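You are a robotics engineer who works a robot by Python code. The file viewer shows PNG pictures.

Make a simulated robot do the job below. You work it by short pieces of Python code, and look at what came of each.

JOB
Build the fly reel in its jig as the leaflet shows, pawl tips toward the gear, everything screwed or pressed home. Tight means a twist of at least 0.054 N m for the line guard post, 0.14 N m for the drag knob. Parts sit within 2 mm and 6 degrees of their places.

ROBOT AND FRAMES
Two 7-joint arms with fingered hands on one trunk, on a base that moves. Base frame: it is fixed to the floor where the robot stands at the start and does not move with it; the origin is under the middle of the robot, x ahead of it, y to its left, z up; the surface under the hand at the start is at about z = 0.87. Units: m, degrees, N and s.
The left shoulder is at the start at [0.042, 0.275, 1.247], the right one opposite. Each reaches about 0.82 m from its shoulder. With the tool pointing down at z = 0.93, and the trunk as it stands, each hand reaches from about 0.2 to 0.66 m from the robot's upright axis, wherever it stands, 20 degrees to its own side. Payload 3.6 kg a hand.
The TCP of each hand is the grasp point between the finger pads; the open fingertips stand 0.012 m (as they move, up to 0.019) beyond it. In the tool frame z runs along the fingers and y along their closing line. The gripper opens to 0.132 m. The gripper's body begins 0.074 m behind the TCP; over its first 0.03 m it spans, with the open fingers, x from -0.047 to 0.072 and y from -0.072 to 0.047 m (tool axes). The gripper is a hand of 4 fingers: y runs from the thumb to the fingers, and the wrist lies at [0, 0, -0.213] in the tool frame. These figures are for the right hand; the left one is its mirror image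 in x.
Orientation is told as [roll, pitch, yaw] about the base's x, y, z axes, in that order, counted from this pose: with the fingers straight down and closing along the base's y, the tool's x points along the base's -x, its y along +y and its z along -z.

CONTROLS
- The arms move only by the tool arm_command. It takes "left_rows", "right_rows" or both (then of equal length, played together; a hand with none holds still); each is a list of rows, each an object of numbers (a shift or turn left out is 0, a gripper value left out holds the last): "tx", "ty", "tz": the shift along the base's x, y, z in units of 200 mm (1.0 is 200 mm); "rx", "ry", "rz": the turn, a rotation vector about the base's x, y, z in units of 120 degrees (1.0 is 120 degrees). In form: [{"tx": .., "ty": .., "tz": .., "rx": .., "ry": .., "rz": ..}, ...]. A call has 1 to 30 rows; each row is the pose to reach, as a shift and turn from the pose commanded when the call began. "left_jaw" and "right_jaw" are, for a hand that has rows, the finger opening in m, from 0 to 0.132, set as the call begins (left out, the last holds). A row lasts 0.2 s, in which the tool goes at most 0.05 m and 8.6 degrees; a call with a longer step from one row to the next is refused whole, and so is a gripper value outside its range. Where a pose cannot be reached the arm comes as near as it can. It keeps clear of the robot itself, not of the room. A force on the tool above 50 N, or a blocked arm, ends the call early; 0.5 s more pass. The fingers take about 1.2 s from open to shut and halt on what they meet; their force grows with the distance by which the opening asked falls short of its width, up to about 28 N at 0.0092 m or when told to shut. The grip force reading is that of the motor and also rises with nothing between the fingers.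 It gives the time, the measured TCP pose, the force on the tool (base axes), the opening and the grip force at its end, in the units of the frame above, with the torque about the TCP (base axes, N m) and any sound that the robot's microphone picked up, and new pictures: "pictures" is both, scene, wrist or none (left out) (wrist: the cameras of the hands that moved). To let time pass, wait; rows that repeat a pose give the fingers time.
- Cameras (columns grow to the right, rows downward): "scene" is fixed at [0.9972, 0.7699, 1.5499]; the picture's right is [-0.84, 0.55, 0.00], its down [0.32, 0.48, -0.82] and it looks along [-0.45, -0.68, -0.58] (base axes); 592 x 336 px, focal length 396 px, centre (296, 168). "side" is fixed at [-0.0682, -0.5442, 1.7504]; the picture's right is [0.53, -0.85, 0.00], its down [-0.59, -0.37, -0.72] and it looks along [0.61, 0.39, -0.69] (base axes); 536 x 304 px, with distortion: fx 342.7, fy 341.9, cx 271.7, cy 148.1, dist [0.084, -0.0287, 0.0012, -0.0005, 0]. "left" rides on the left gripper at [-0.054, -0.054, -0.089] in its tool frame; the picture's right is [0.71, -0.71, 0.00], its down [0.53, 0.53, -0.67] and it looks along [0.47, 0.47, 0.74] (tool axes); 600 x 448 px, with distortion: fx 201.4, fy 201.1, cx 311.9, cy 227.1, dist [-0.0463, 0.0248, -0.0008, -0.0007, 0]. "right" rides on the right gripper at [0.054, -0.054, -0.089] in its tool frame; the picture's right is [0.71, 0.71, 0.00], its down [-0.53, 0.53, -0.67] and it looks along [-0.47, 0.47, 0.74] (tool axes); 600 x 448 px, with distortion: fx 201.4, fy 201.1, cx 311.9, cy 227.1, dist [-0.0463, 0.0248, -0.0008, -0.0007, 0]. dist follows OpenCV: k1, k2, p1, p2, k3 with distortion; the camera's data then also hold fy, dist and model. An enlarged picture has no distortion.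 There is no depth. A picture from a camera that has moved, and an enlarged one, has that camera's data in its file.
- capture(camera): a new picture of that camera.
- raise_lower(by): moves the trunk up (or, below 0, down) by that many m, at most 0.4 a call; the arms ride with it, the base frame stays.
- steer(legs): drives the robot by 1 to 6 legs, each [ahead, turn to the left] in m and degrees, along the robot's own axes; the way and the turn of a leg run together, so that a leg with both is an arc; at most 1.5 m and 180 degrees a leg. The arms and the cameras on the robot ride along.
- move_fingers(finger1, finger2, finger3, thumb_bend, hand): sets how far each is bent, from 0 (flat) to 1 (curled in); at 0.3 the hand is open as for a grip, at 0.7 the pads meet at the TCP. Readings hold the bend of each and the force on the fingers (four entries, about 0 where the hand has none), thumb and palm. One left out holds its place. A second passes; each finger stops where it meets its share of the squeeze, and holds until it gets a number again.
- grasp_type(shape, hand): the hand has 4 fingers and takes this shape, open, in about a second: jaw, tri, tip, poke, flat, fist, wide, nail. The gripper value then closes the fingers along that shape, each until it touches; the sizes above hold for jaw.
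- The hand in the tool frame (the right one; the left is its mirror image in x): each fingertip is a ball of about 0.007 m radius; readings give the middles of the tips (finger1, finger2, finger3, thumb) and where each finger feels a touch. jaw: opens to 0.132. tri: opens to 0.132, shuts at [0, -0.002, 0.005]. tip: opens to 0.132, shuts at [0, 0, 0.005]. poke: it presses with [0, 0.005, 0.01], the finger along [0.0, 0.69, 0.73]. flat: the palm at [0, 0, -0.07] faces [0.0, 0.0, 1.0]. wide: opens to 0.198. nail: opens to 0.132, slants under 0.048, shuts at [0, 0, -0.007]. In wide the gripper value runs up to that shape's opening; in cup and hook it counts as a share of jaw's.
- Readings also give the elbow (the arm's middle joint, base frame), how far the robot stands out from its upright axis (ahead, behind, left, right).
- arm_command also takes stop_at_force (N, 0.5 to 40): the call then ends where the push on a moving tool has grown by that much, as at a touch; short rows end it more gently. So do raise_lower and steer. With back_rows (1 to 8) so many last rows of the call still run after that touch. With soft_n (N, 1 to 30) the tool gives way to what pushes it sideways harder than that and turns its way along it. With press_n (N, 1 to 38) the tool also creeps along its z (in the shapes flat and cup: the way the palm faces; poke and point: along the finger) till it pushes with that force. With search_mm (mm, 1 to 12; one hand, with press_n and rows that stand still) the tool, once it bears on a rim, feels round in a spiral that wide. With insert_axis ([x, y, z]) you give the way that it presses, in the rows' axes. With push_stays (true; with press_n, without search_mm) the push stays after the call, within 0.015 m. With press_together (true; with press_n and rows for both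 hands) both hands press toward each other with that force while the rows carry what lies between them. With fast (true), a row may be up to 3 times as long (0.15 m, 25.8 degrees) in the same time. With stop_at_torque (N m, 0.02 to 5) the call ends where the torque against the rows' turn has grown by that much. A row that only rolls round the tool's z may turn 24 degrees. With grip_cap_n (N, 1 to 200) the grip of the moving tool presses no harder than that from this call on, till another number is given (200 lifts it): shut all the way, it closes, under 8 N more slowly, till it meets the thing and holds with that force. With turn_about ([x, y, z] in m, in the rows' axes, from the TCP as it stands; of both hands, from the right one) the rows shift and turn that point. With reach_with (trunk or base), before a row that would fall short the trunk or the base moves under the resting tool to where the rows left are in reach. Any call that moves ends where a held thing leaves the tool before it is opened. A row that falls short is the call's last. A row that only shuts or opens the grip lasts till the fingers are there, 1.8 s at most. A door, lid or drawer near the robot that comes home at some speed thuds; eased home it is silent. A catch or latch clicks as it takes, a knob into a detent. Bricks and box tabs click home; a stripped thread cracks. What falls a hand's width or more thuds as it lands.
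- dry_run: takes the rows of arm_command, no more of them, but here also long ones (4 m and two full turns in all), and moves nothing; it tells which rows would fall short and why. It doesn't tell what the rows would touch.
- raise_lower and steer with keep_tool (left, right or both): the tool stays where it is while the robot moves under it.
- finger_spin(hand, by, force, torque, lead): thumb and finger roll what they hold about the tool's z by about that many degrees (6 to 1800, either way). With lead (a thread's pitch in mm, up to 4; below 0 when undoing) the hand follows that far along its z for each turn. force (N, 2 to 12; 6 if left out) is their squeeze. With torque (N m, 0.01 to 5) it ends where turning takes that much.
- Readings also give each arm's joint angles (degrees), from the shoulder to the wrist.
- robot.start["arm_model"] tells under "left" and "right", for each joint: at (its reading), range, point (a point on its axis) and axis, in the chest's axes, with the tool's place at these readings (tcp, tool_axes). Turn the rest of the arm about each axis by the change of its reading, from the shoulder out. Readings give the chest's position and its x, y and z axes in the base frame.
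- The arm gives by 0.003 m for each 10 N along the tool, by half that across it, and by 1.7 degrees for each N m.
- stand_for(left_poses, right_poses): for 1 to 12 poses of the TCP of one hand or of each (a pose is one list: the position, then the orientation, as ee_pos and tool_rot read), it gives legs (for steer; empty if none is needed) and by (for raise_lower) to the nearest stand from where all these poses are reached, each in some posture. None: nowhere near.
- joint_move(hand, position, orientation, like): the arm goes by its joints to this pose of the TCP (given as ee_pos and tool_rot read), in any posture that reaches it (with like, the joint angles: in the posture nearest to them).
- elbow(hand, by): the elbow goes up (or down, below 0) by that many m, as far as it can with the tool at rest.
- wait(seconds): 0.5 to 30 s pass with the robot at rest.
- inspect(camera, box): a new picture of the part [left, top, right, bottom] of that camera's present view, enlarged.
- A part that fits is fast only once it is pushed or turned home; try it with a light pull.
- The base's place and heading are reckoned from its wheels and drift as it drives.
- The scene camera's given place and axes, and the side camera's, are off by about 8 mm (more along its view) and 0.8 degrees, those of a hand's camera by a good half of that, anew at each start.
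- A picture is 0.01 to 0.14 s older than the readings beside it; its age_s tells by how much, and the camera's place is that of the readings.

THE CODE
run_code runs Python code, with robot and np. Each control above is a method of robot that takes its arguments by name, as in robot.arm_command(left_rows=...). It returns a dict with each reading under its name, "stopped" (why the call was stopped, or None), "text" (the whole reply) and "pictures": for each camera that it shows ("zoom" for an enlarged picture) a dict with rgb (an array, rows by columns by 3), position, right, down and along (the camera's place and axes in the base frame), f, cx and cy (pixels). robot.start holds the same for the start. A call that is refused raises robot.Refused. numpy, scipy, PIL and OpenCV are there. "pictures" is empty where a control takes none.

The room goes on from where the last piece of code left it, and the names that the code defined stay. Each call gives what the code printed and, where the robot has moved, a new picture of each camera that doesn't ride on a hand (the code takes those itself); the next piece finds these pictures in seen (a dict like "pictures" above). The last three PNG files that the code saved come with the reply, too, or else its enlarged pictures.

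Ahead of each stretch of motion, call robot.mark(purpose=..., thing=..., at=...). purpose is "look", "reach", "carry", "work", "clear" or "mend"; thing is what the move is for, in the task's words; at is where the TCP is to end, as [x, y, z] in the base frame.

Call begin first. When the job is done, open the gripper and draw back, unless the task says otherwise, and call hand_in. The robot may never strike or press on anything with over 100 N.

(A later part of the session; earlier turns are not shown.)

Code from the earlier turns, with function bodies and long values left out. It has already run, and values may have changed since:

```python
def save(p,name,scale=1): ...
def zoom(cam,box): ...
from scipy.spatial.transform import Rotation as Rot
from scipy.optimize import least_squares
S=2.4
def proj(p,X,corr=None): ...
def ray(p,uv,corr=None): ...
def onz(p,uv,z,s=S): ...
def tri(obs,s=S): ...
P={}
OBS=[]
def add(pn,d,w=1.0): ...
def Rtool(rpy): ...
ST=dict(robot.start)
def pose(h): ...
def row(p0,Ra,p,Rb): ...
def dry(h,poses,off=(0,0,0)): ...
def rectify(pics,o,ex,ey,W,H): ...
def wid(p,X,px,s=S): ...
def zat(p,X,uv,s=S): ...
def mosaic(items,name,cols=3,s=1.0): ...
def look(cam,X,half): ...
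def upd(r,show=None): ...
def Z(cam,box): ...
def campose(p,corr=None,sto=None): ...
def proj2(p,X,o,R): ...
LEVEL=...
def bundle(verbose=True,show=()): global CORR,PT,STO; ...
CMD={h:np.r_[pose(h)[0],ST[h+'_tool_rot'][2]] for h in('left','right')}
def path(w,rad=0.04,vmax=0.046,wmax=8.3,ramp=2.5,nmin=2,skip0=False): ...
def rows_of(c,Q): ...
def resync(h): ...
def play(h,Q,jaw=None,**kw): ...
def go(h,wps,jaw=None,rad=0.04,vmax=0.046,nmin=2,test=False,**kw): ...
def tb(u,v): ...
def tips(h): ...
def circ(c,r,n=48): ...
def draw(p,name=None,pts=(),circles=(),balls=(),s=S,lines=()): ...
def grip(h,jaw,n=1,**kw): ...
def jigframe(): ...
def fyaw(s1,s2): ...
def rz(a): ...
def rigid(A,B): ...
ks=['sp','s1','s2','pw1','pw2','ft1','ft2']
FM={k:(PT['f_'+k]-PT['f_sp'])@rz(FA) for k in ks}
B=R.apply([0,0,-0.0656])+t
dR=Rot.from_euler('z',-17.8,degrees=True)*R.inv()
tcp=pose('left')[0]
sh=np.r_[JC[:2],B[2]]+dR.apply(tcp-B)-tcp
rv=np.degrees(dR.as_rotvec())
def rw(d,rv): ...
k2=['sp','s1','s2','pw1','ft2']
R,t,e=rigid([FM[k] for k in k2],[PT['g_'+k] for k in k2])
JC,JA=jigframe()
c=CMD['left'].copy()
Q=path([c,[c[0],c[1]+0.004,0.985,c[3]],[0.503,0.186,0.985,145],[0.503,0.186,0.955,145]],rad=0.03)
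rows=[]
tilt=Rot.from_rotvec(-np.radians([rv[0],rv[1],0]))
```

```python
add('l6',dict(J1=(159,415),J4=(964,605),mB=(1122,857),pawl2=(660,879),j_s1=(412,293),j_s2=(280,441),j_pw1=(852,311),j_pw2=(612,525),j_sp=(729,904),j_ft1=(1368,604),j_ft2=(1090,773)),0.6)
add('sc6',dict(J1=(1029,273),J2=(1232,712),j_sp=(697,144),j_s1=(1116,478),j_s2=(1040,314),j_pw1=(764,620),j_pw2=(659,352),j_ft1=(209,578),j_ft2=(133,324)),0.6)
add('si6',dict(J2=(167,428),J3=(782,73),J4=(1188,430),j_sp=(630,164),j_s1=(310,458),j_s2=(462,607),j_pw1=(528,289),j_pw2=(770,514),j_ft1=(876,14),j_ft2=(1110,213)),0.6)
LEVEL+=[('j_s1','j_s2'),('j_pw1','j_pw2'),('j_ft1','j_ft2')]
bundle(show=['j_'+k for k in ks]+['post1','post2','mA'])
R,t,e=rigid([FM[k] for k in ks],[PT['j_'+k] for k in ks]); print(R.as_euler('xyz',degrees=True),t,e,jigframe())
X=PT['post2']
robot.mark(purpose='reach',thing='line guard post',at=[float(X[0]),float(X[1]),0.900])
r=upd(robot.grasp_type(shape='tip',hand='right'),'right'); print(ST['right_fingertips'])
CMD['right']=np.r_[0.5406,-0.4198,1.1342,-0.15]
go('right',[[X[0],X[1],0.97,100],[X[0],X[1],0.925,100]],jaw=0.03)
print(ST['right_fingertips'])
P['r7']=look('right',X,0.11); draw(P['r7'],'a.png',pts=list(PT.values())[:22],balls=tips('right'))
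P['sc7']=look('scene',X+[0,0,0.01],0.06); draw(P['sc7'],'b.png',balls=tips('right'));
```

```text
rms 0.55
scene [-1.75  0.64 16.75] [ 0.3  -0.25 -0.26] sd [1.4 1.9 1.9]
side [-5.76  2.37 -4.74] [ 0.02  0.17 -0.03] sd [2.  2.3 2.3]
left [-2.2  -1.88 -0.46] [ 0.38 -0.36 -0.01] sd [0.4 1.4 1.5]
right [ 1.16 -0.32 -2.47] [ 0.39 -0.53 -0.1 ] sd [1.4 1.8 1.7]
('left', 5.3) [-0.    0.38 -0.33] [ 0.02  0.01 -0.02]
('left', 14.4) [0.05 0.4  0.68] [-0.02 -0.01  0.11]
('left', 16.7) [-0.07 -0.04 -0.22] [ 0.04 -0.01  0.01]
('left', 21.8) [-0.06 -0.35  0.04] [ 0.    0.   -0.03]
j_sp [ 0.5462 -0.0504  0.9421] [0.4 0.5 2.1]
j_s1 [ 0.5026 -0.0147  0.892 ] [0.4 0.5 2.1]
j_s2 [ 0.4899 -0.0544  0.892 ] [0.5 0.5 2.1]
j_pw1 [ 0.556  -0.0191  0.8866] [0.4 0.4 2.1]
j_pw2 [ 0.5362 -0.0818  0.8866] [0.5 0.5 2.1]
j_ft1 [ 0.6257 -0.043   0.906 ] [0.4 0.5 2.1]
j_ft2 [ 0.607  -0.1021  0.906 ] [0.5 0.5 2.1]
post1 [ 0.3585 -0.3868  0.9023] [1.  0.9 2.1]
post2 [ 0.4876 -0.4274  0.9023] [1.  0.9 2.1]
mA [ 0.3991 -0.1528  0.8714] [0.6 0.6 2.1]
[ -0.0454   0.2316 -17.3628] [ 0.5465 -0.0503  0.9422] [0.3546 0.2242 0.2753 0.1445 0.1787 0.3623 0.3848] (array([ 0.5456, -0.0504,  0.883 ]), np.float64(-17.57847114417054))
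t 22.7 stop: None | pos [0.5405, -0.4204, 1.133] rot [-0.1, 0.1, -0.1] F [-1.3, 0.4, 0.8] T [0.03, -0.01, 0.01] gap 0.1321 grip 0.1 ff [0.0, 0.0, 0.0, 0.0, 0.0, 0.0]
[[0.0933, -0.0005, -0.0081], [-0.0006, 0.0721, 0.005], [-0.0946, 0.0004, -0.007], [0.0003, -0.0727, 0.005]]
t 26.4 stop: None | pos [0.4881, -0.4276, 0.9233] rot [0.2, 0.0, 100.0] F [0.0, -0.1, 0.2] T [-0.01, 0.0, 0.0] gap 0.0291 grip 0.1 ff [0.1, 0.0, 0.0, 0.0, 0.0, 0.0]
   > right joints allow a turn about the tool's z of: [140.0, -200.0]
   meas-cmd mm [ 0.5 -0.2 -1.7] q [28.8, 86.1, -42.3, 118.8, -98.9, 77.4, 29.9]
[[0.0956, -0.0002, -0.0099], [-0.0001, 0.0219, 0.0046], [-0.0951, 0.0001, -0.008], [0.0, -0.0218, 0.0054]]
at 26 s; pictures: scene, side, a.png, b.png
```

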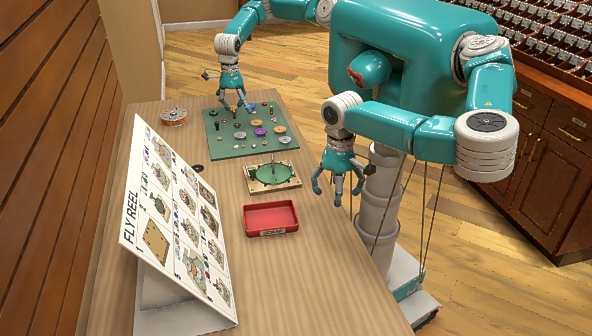

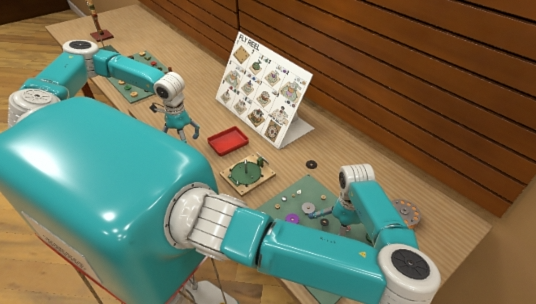

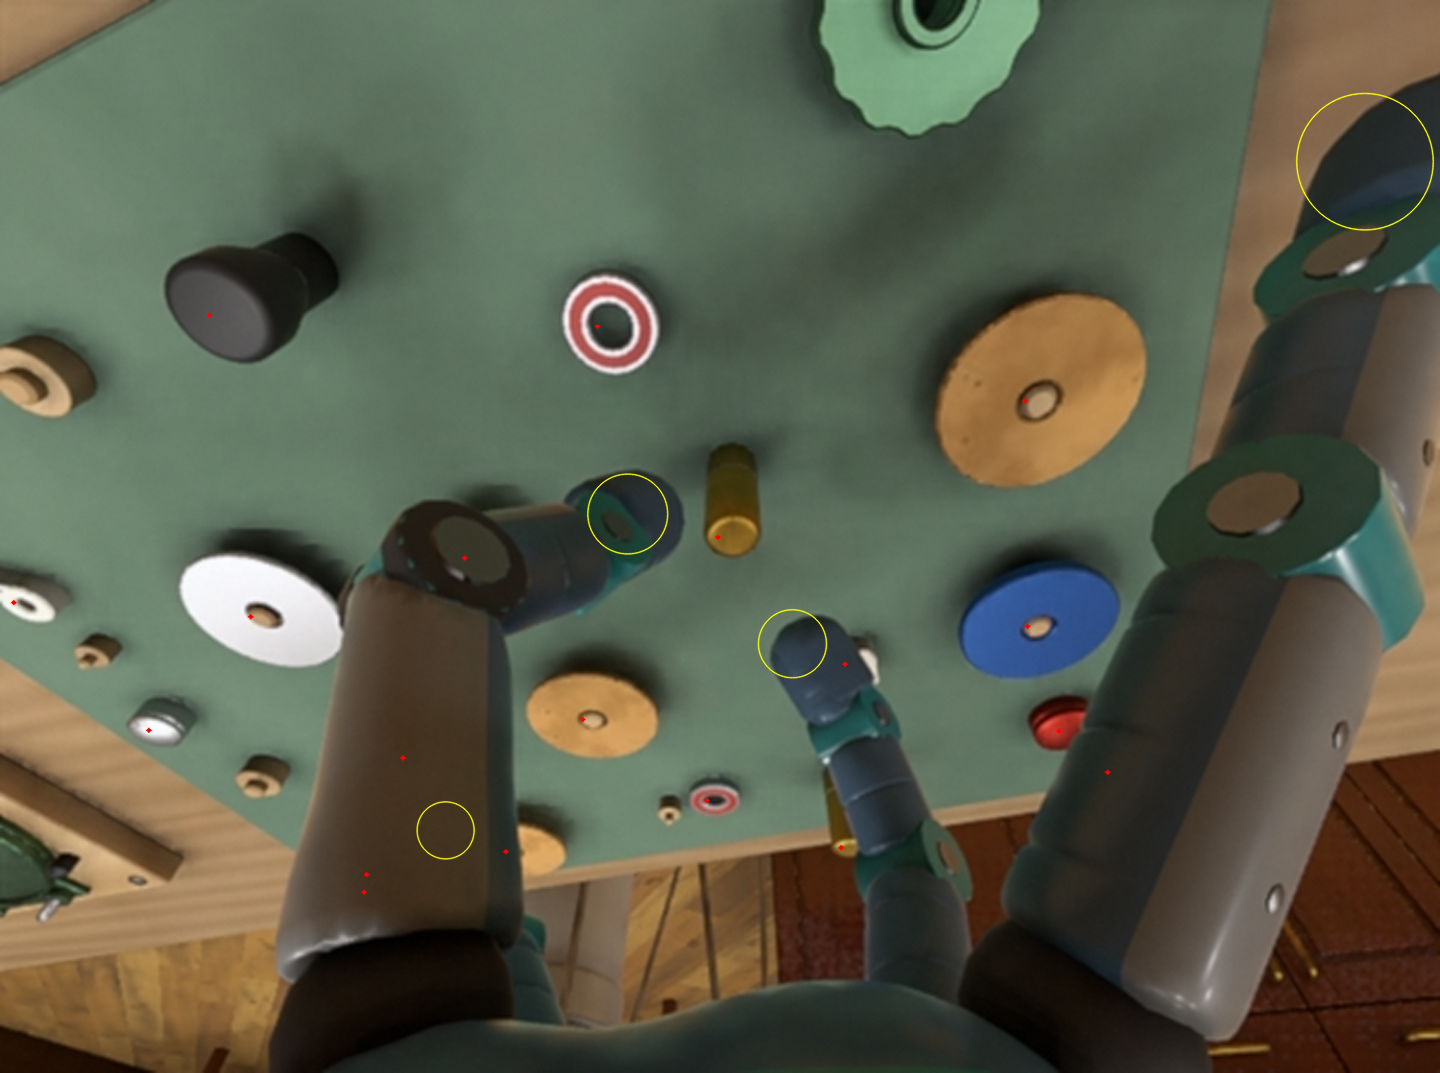

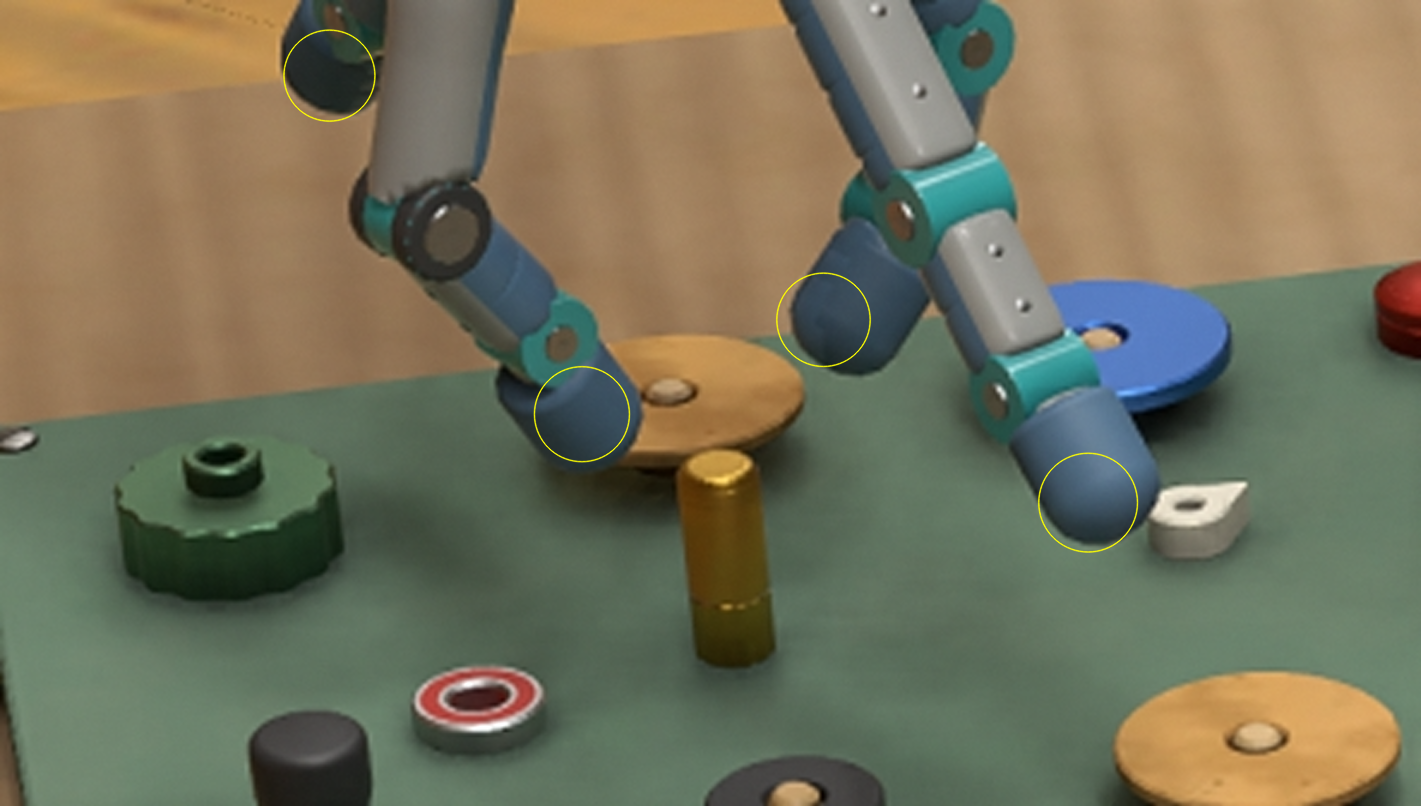

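```python
add('r7',dict(bear2=(611,324),post2=(732,535),cork3=(1040,401),blue=(1039,627),steel2=(263,616),cork2=(593,719),bear1=(715,800),pawl2=(26,604),handle=(221,312),J1=(138,881)))
add('sc7',dict(post2=(718,465),bear2=(478,697),cork3=(668,390),knob=(222,452),pawl1=(1190,504),cork2=(1256,736)),0.6)
bundle(show=['post2','post1','bear2','cork3'])
print(pose('right')[0],CMD['right'])
p=look('right',PT['post2']+[0,0,0.008],0.035); draw(p,'a.png',pts=[PT['post2']],balls=tips('right'))
draw(P['sc7'],'b.png',balls=tips('right'),pts=[PT['post2']]);
```

```text
rms 0.57
scene [-0.85  0.44 14.92] [ 0.28 -0.3  -0.28] sd [1.1 1.9 1.7]
side [-4.48  2.4  -7.03] [-0.    0.14 -0.07] sd [1.6 2.3 1.8]
left [-2.43 -1.83 -0.23] [ 0.41 -0.32 -0.04] sd [0.3 1.4 1.5]
right [-0.41 -1.01 -2.84] [ 0.42 -0.55 -0.06] sd [0.6 1.5 1.5]
('left', 14.4) [0.08 0.23 0.6 ] [-0.03 -0.01  0.11]
('left', 16.7) [-0.03 -0.19 -0.34] [ 0.04 -0.01  0.01]
('left', 21.8) [-0.14 -0.23  0.02] [-0.    0.   -0.04]
('right', 26.4) [ 0.17  0.26 -0.23] [ 0.01 -0.02 -0.03]
post2 [ 0.4879 -0.4288  0.9015] [0.5 0.5 2. ]
post1 [ 0.3585 -0.3882  0.9016] [0.6 0.6 2.1]
bear2 [ 0.5301 -0.4281  0.8751] [0.5 0.5 2.1]
cork3 [ 0.4674 -0.4937  0.8816] [0.6 0.6 2. ]
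[ 0.4881 -0.4276  0.9233] [  0.4876  -0.4274   0.925  100.    ]
at 26 s; pictures: a.png, b.png
```

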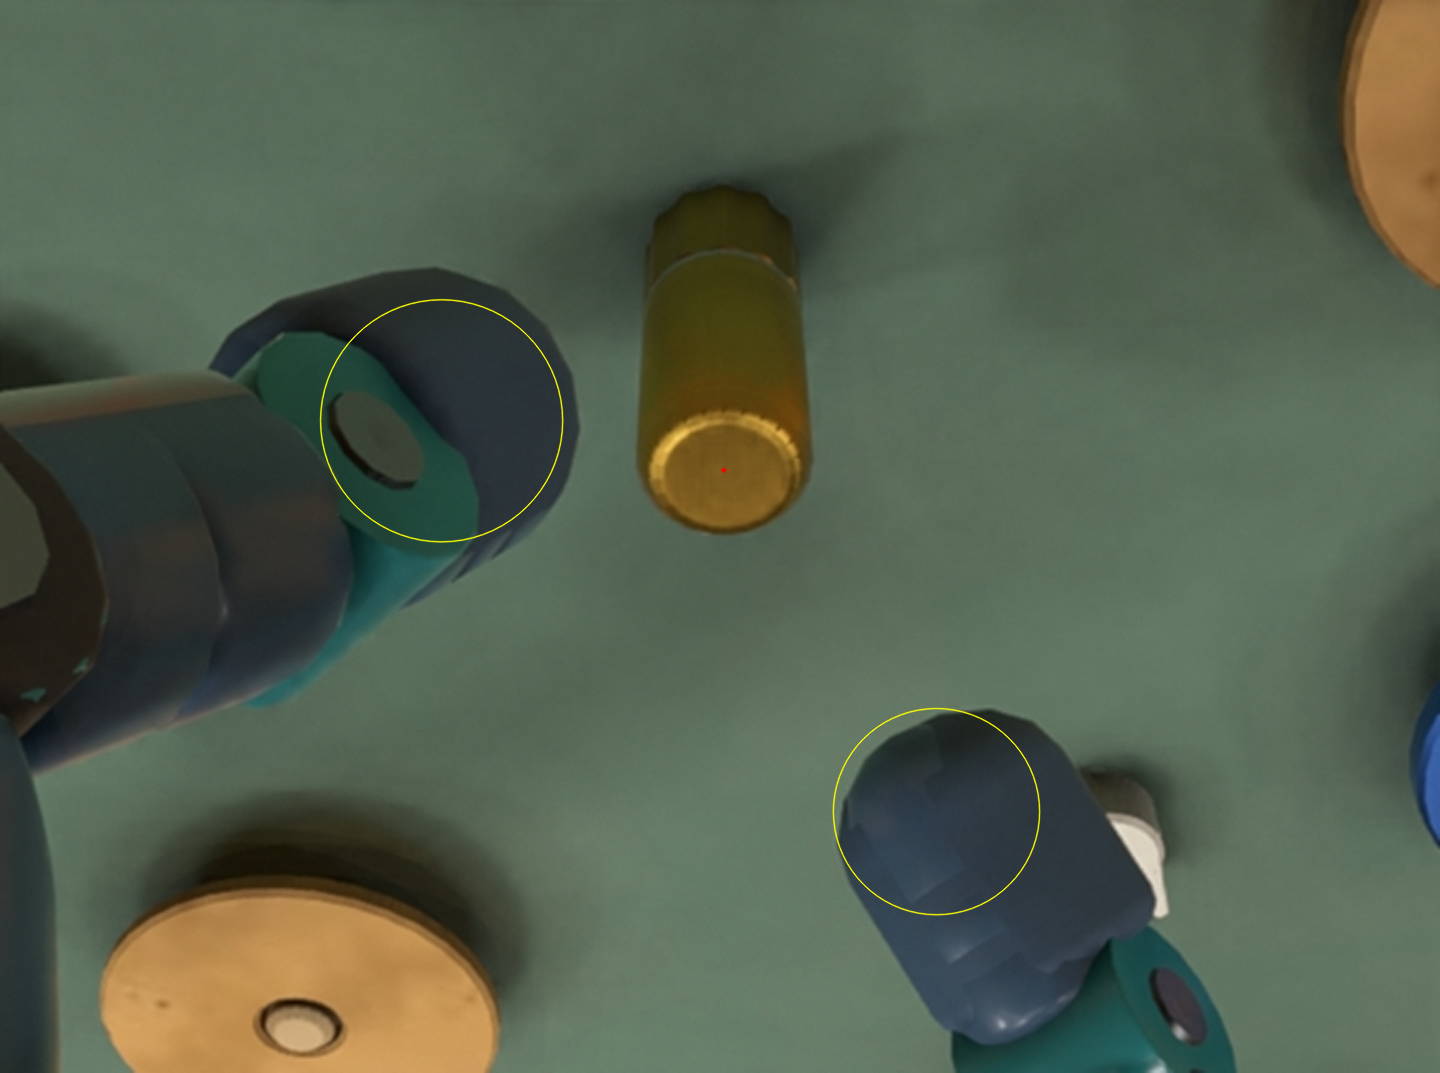

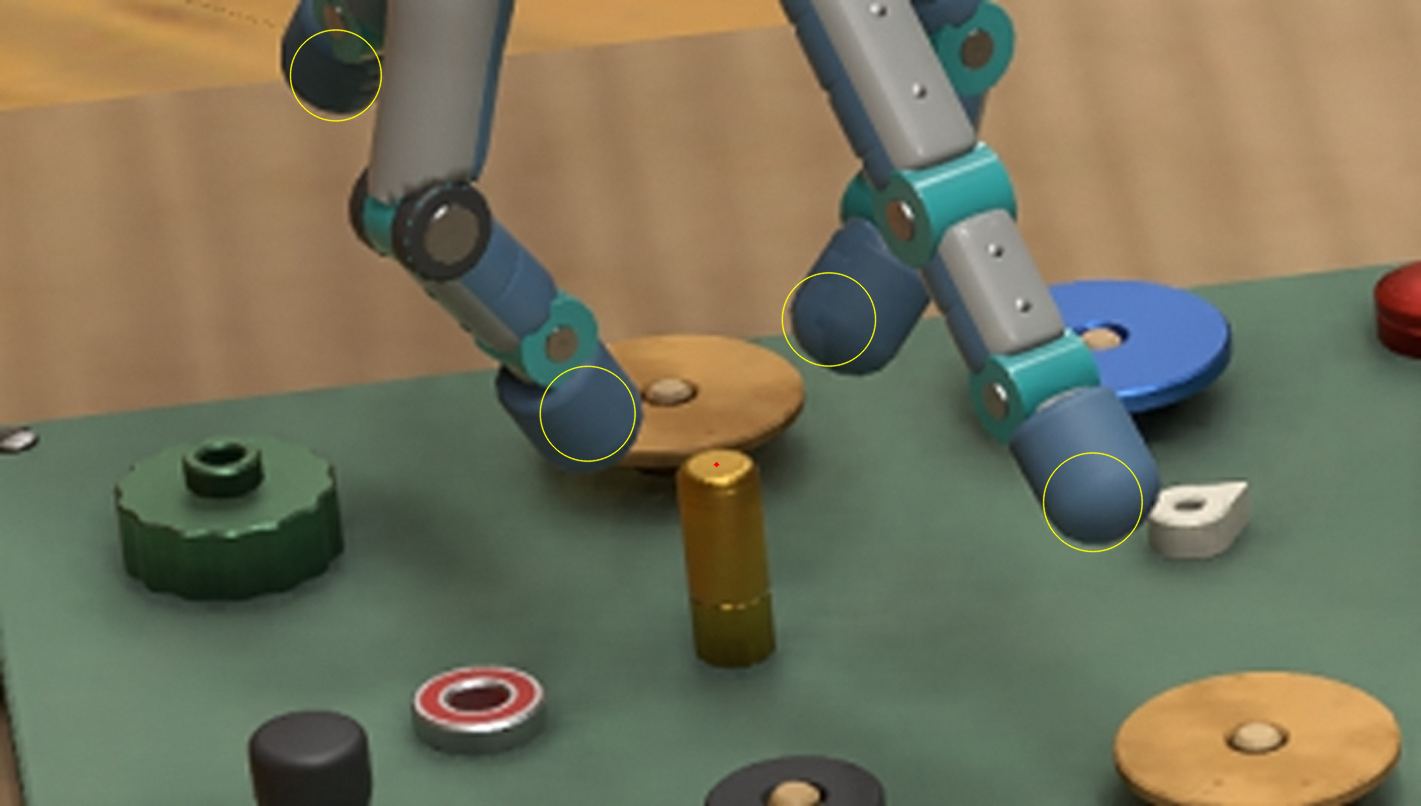

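```python
c=CMD['right'].copy(); c[:2]+=[0.0007,-0.0013]
go('right',[[c[0],c[1],0.912,c[3]],[c[0],c[1],0.9005,c[3]]],vmax=0.015)
grip('right',0.0,grip_cap_n=12)
X=PT['post2']
P['r8']=look('right',X-[0,0,0.01],0.035); draw(P['r8'],'a.png',pts=[X,X-[0,0,0.0305]],balls=tips('right'))
P['sc8']=look('scene',X-[0,0,0.01],0.035); draw(P['sc8'],'b.png',balls=tips('right'),pts=[X,X-[0,0,0.0305]]);
```

```text
t 28.6 stop: None | pos [0.4886, -0.4286, 0.9021] rot [0.2, 0.0, 99.9] F [-0.2, -0.7, -0.9] T [0.0, -0.03, 0.0] gap 0.0291 grip 0.1 ff [0.1, 0.0, 0.1, 0.0, 0.0, 0.0]
   > right joints allow a turn about the tool's z of: [160.0, -200.0]
   meas-cmd mm [0.3 0.1 1.6] q [27.4, 84.0, -43.8, 117.3, -101.9, 75.8, 29.7]
t 30.3 stop: None | pos [0.4885, -0.4292, 0.9011] rot [0.2, 0.0, 99.9] F [0.5, -0.3, 0.3] T [-0.01, 0.06, -0.02] gap 0.0078 grip 11.9 ff [0.0, 11.2, 0.0, 0.0, 11.2, 0.1]
   > left_mean force: [-0.03, -0.15, -0.26]
   > right_mean force: [0.05, -0.01, 0.27]
   > right_touch: [-, [0.0006, 0.0065, 0.005], -, [-0.0001, -0.0064, 0.0052]]
   > right joints allow a turn about the tool's z of: [160.0, -200.0]
   tips mm [[89.3, -0.1, -2.5], [0.1, 10.7, 4.9], [-87.2, -0.5, -1.9], [-0.1, -9.4, 4.5]]
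at 30 s; pictures: scene, side, a.png, b.png
```

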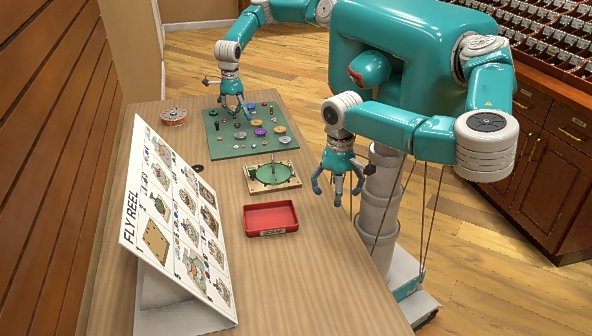

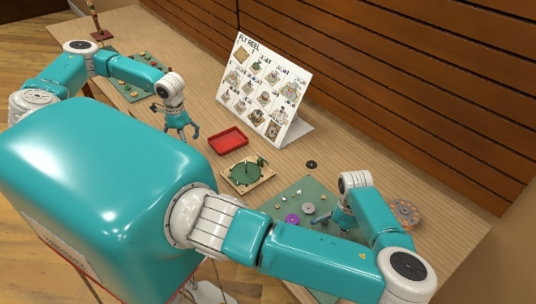

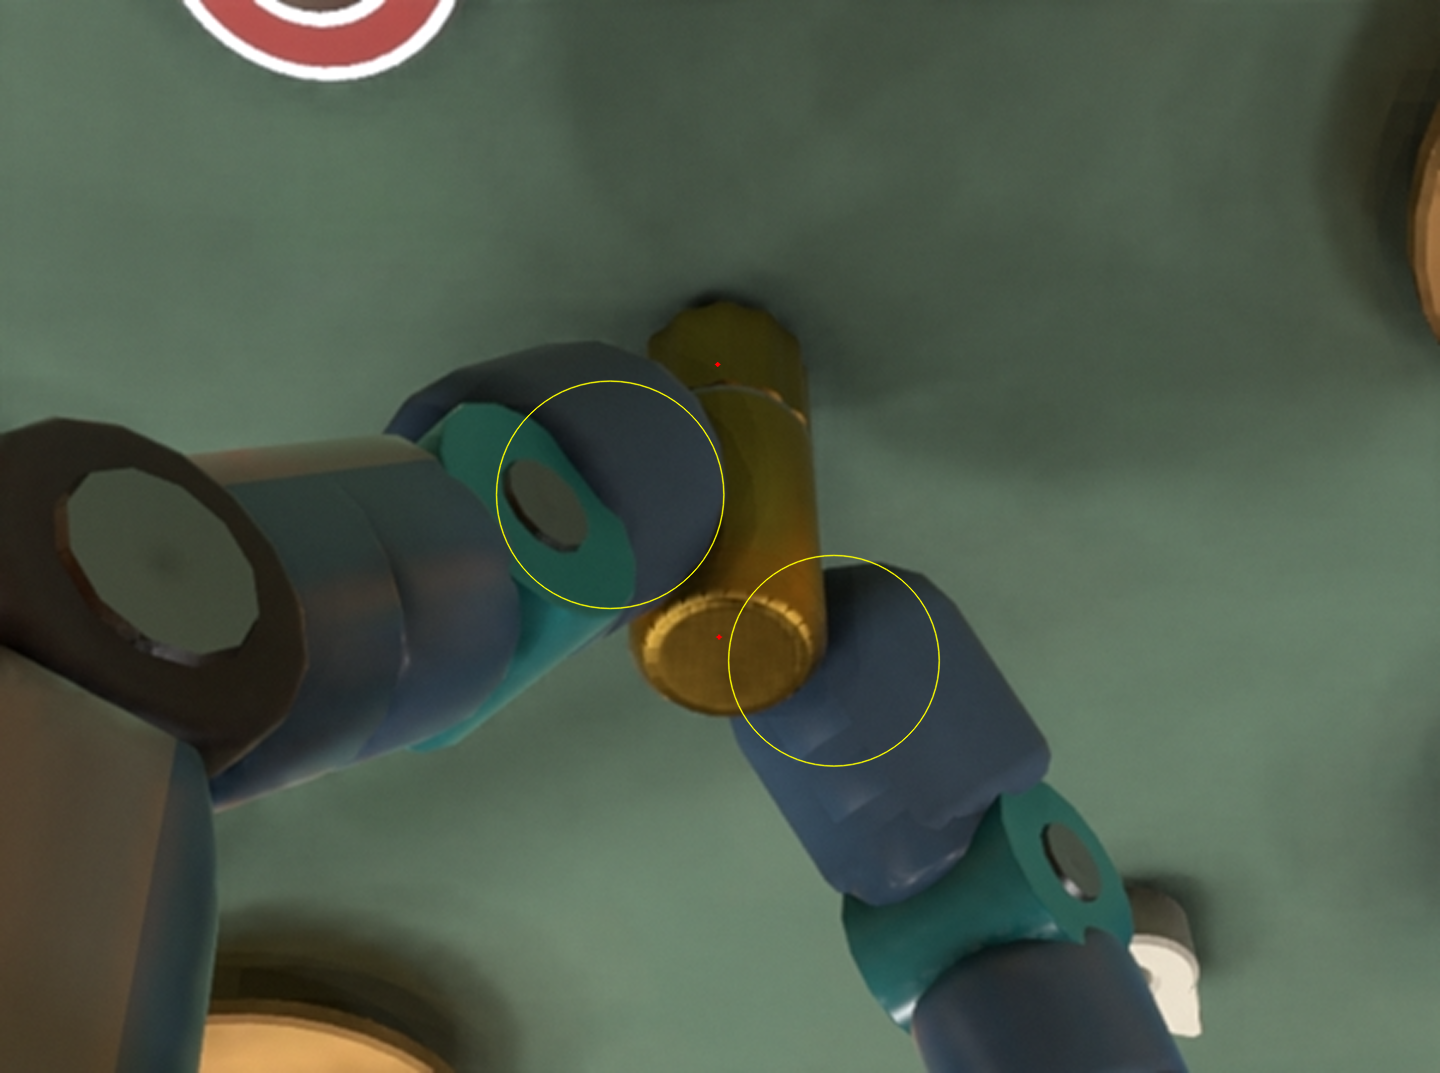

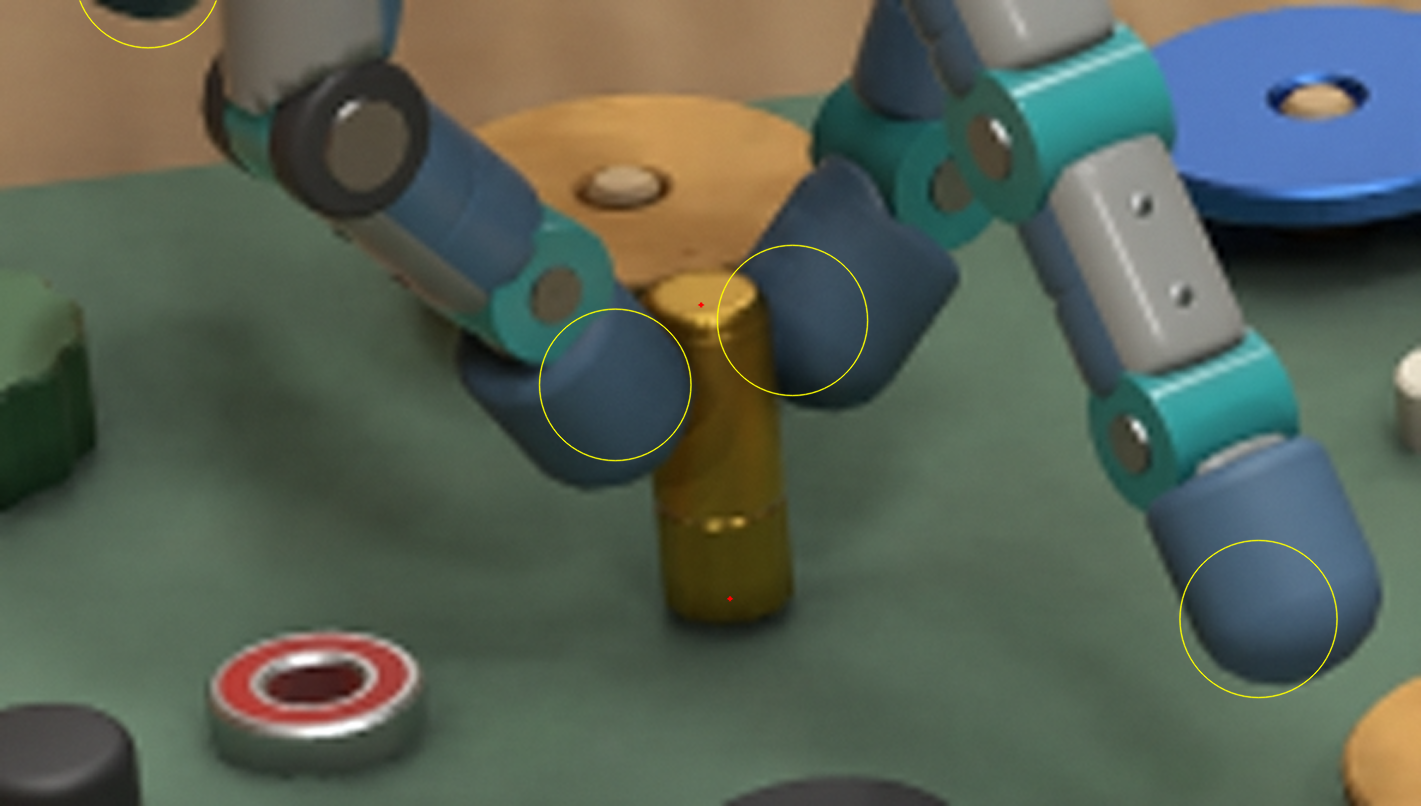

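```python
c=CMD['right'].copy(); T=PT['j_s1']; o=c[:2]-PT['post2'][:2]
robot.mark(purpose='carry',thing='line guard post',at=[float(T[0]),float(T[1]),0.92])
go('right',[[c[0],c[1],0.962,100],[T[0]+o[0],T[1]+o[1],0.962,100],[T[0]+o[0],T[1]+o[1],0.9245,100]],rad=0.03)
P['r9']=look('right',T+[0,0,0.01],0.05); save(P['r9'],'a.png',S)
P['l9']=look('left',T+[0,0,0.012],0.035); save(P['l9'],'b.png',S)
P['sc9']=look('scene',T+[0,0,0.012],0.03); save(P['sc9'],'c.png',S)
```

```text
t 33.5 stop: None | pos [0.5034, -0.0154, 0.9249] rot [0.2, 0.1, 99.9] F [1.1, -0.1, -0.2] T [-0.01, 0.01, 0.0] gap 0.0078 grip 12.2 ff [0.1, 11.0, 0.1, 0.0, 11.0, 0.0]
   > right_touch: [-, [0.0, 0.0067, 0.0058], -, [-0.0007, -0.0062, 0.0054]]
   > right joints allow a turn about the tool's z of: [100.0, -250.0]
   meas-cmd mm [ 0.5 -0.3  0.4] q [67.6, 20.1, -68.4, 101.2, -110.2, 95.9, 79.8]
at 34 s; pictures: scene, side, a.png, b.png, c.png
```

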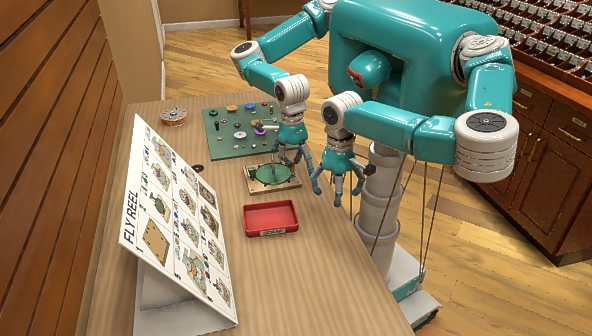

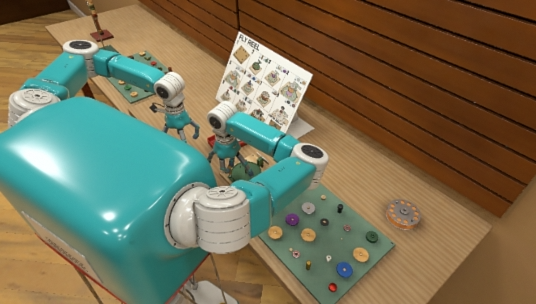

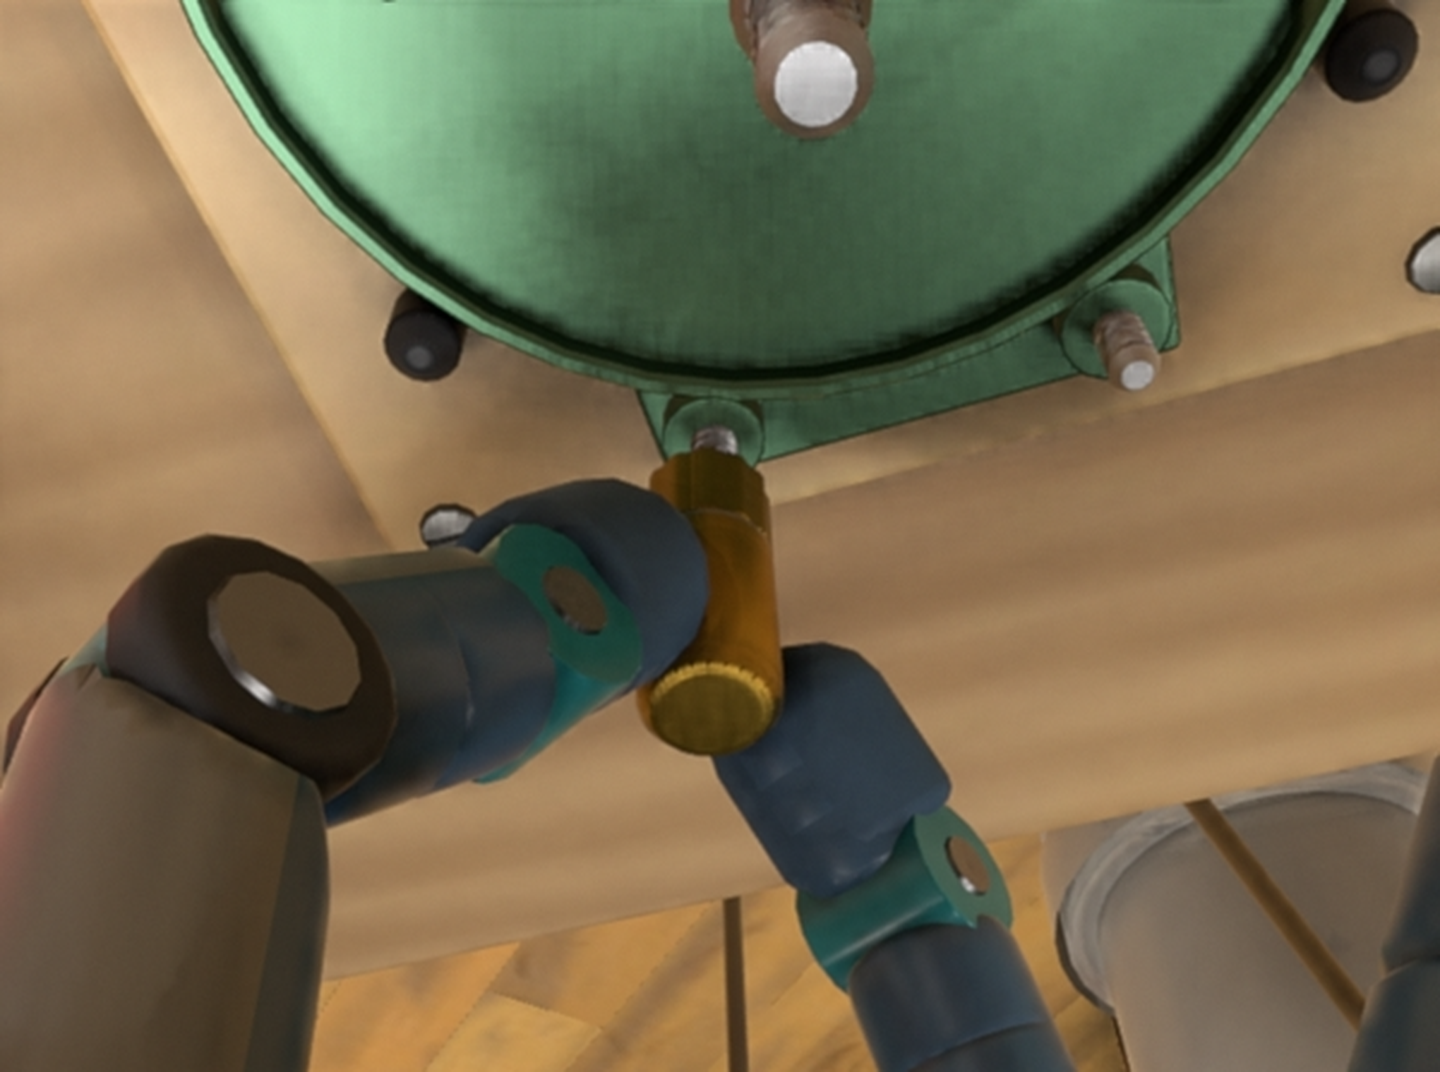

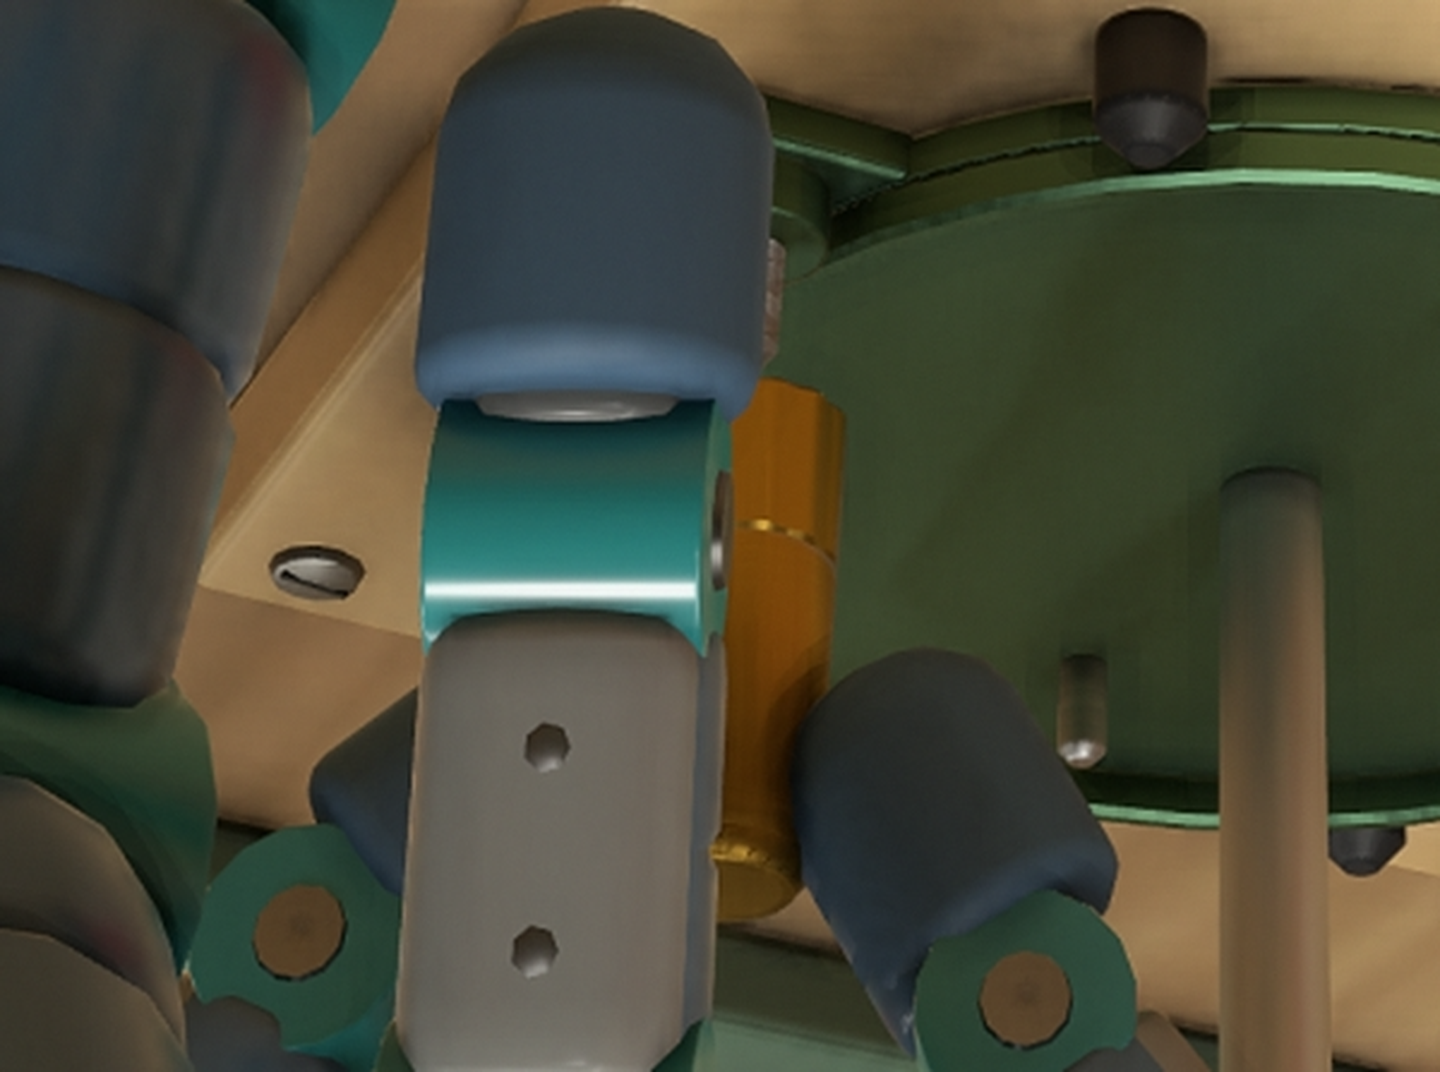

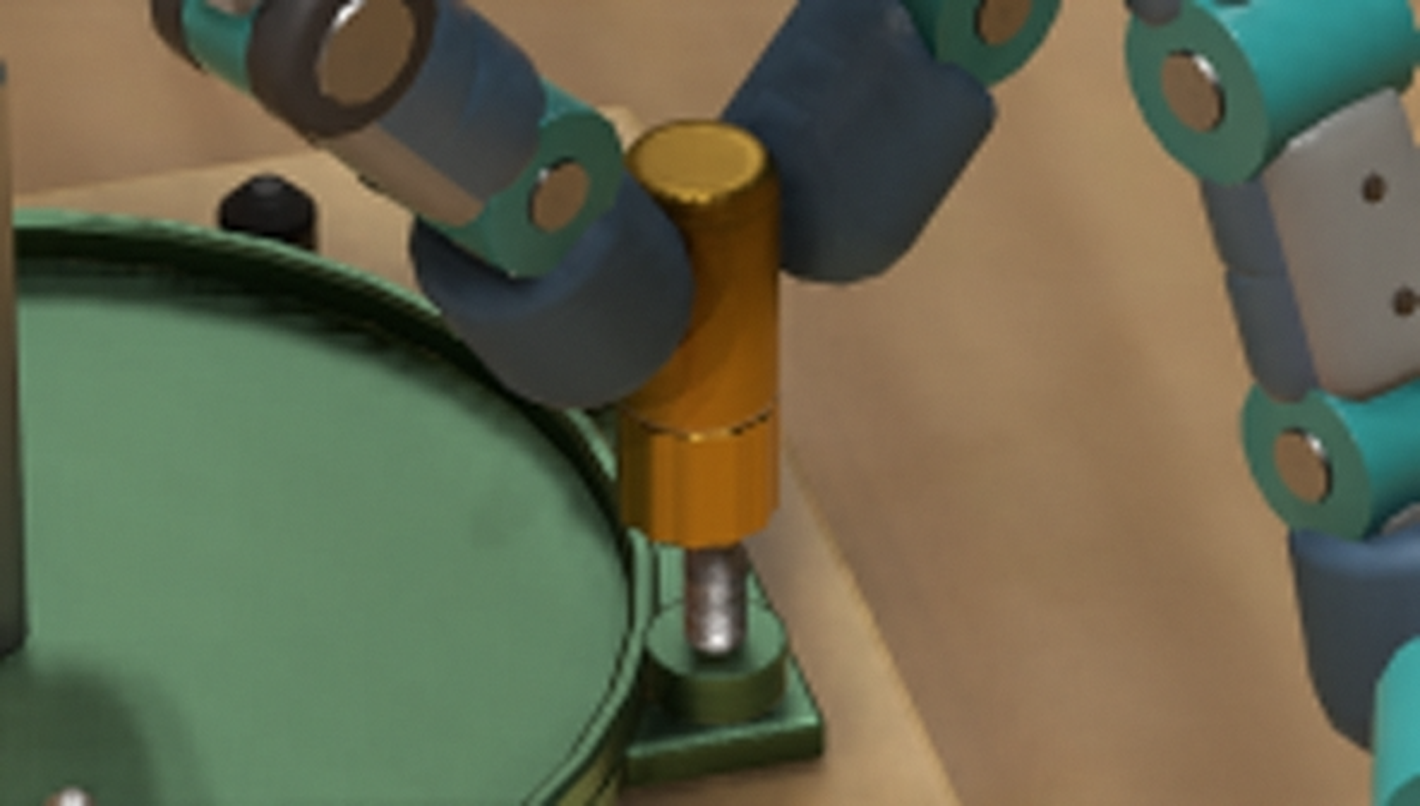

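```python
add('r9',dict(j_sp=(816,83),j_s2=(1136,374),p2=(418,355),p1=(1380,65)),0.6)
add('l9',dict(J1=(317,573),j_pw2=(1081,752)),0.5)
bundle(show=['j_s1','j_sp'])
def fitrim(obs,X0,r=None,s=S,z=None):
    def res(x):
        zz=x[2] if z is None else z; rr=x[3] if r is None else r
        return [np.linalg.norm(onz(p,uv,zz,s)[:2]-x[:2])-rr for p,uvs in obs for uv in uvs]+[1e-4*(x[2]-X0[2]),1e-4*(x[3]-0.006)]
    sol=least_squares(res,np.r_[X0,r or 0.006],x_scale=0.001); return sol.x,np.abs(sol.fun).max()*1000
top=tri([(P['r9'],(710,709)),(P['sc9'],(699,160))])
b,e=fitrim([(P['r9'],[(651,475),(672,456),(709,449),(745,457),(764,473)]),(P['sc9'],[(620,515),(652,541),(698,549),(750,540),(778,511)])],top-[0,0,0.03],0.006)
print(top,b,e,PT['j_s1'],(top-b[:3])*1000)
T=PT['j_s1']
mosaic([draw(P[n],None,pts=[top,T],circles=[(b[:3],0.006),(T-[0,0,0.0105],0.0053)],lines=[(T-[0,0,.012],T+[0,0,.035])],s=1.5) for n in('r9','sc9')],'a.png',2)
```

```text
rms 0.57
scene [-0.92  0.35 14.55] [ 0.28 -0.29 -0.27] sd [1.1 1.8 1.7]
side [-4.61  2.31 -7.49] [-0.    0.15 -0.06] sd [1.6 2.2 1.8]
left [-2.55 -1.81 -0.35] [ 0.41 -0.32 -0.01] sd [0.3 1.4 1.5]
right [-0.27 -1.43 -3.14] [ 0.38 -0.54 -0.05] sd [0.5 1.4 1.5]
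('left', 21.8) [-0.1  -0.19 -0.02] [ 0.    0.   -0.03]
('right', 26.4) [-0.14  0.49 -0.18] [ 0.02 -0.02 -0.04]
('right', 33.5) [ 0.3  -0.4  -0.09] [-0.02  0.    0.01]
('left', 33.5) [-0.19  0.04 -0.01] [ 0.   -0.01 -0.02]
j_s1 [ 0.5024 -0.0152  0.8915] [0.3 0.4 2. ]
j_sp [ 0.546  -0.051   0.9417] [0.3 0.3 2. ]
[ 0.5034 -0.0153  0.9256] [ 0.5035 -0.0154  0.8948  0.006 ] 0.3030125429916734 [ 0.5024 -0.0152  0.8915] [-0.097   0.0719 30.8272]
at 34 s; pictures: a.png
```

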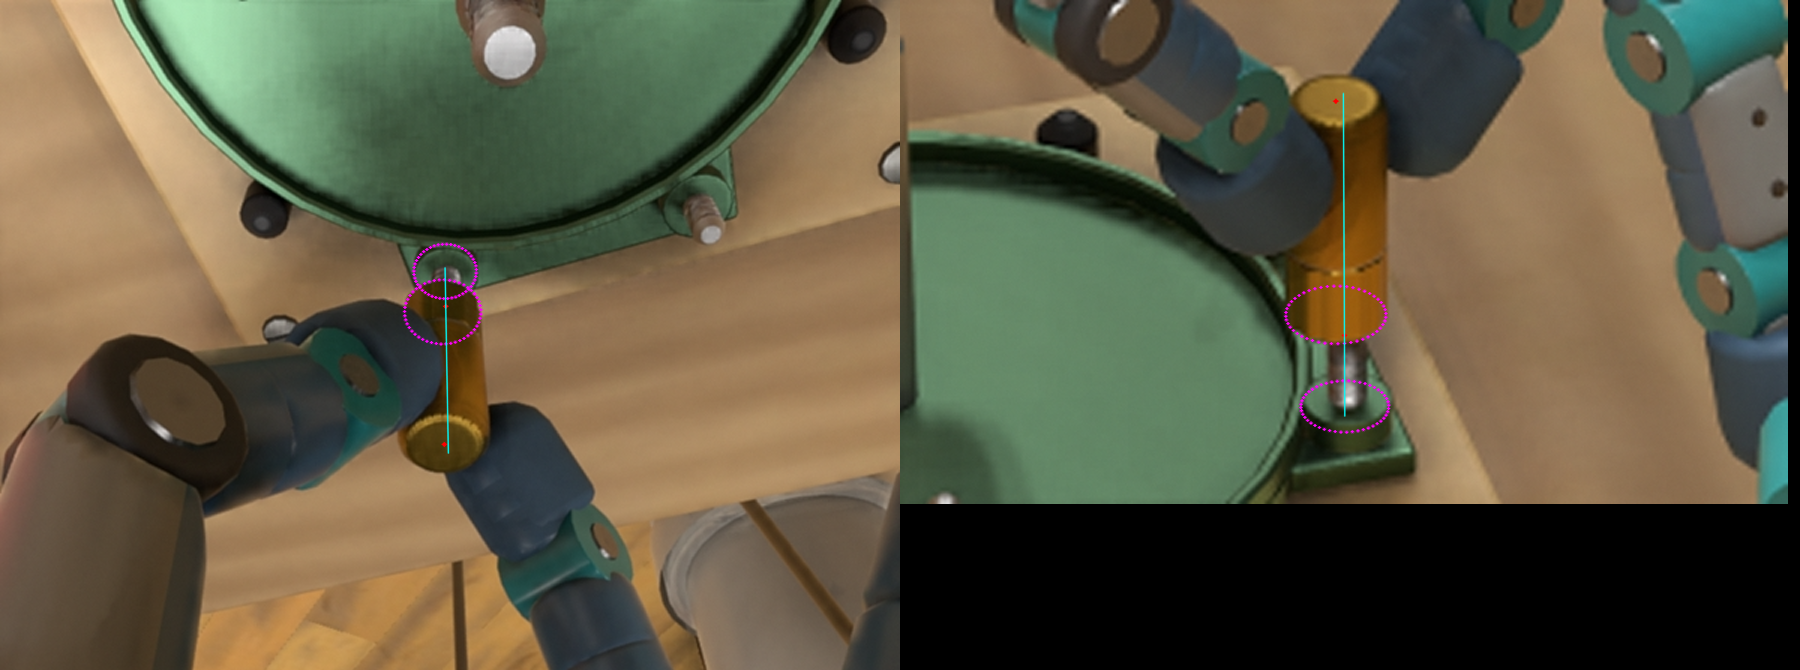

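```python
c=CMD['right'].copy(); c[:2]+=[-0.0014,0.0001]
play('right',np.array([c+[0,0,-0.0005,0],c+[0,0,-0.002,0],c+[0,0,-0.003,0]]))
robot.mark(purpose='work',thing='line guard post',at=[float(c[0]),float(c[1]),0.911])
r=upd(robot.arm_command(right_rows=[{'tx':0.0}]*3,press_n=3),'right')
P['r10']=look('right',T+[0,0,0.01],0.035); P['sc10']=look('scene',T+[0,0,0.012],0.03)
mosaic([draw(P[n],None,pts=[T],lines=[(T-[0,0,.012],T+[0,0,.035])],s=1.5) for n in('r10','sc10')],'a.png',2)
```

```text
t 34.5 stop: None | pos [0.5016, -0.0146, 0.9218] rot [0.2, 0.0, 99.9] F [0.0, -1.2, -0.4] T [0.01, 0.01, 0.0] gap 0.0078 grip 12.0 ff [0.0, 11.0, 0.0, 0.0, 11.0, 0.1]
   > right_touch: [-, [-0.0009, 0.006, 0.0056], -, [0.0005, -0.0062, 0.0049]]
   > right joints allow a turn about the tool's z of: [100.0, -250.0]
   meas-cmd mm [0.1 0.4 0.3] q [67.3, 20.1, -68.7, 101.4, -110.5, 95.7, 80.0]
t 35.4 stop: None | pos [0.503, -0.0155, 0.9186] rot [0.2, 0.0, 99.9] F [-0.7, 0.5, 0.5] T [-0.01, -0.02, 0.02] gap 0.0078 grip 12.3 ff [0.1, 11.0, 0.0, 0.0, 11.0, 0.0]
   > left_mean force: [-0.02, -0.05, 0.11]
   > right_mean force: [-0.09, -0.03, -0.39]
   > right_touch: [-, [0.0001, 0.0061, 0.0048], -, [0.0006, -0.0065, 0.0053]]
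   > right joints allow a turn about the tool's z of: [100.0, -250.0]
at 35 s; pictures: scene, side, a.png
```

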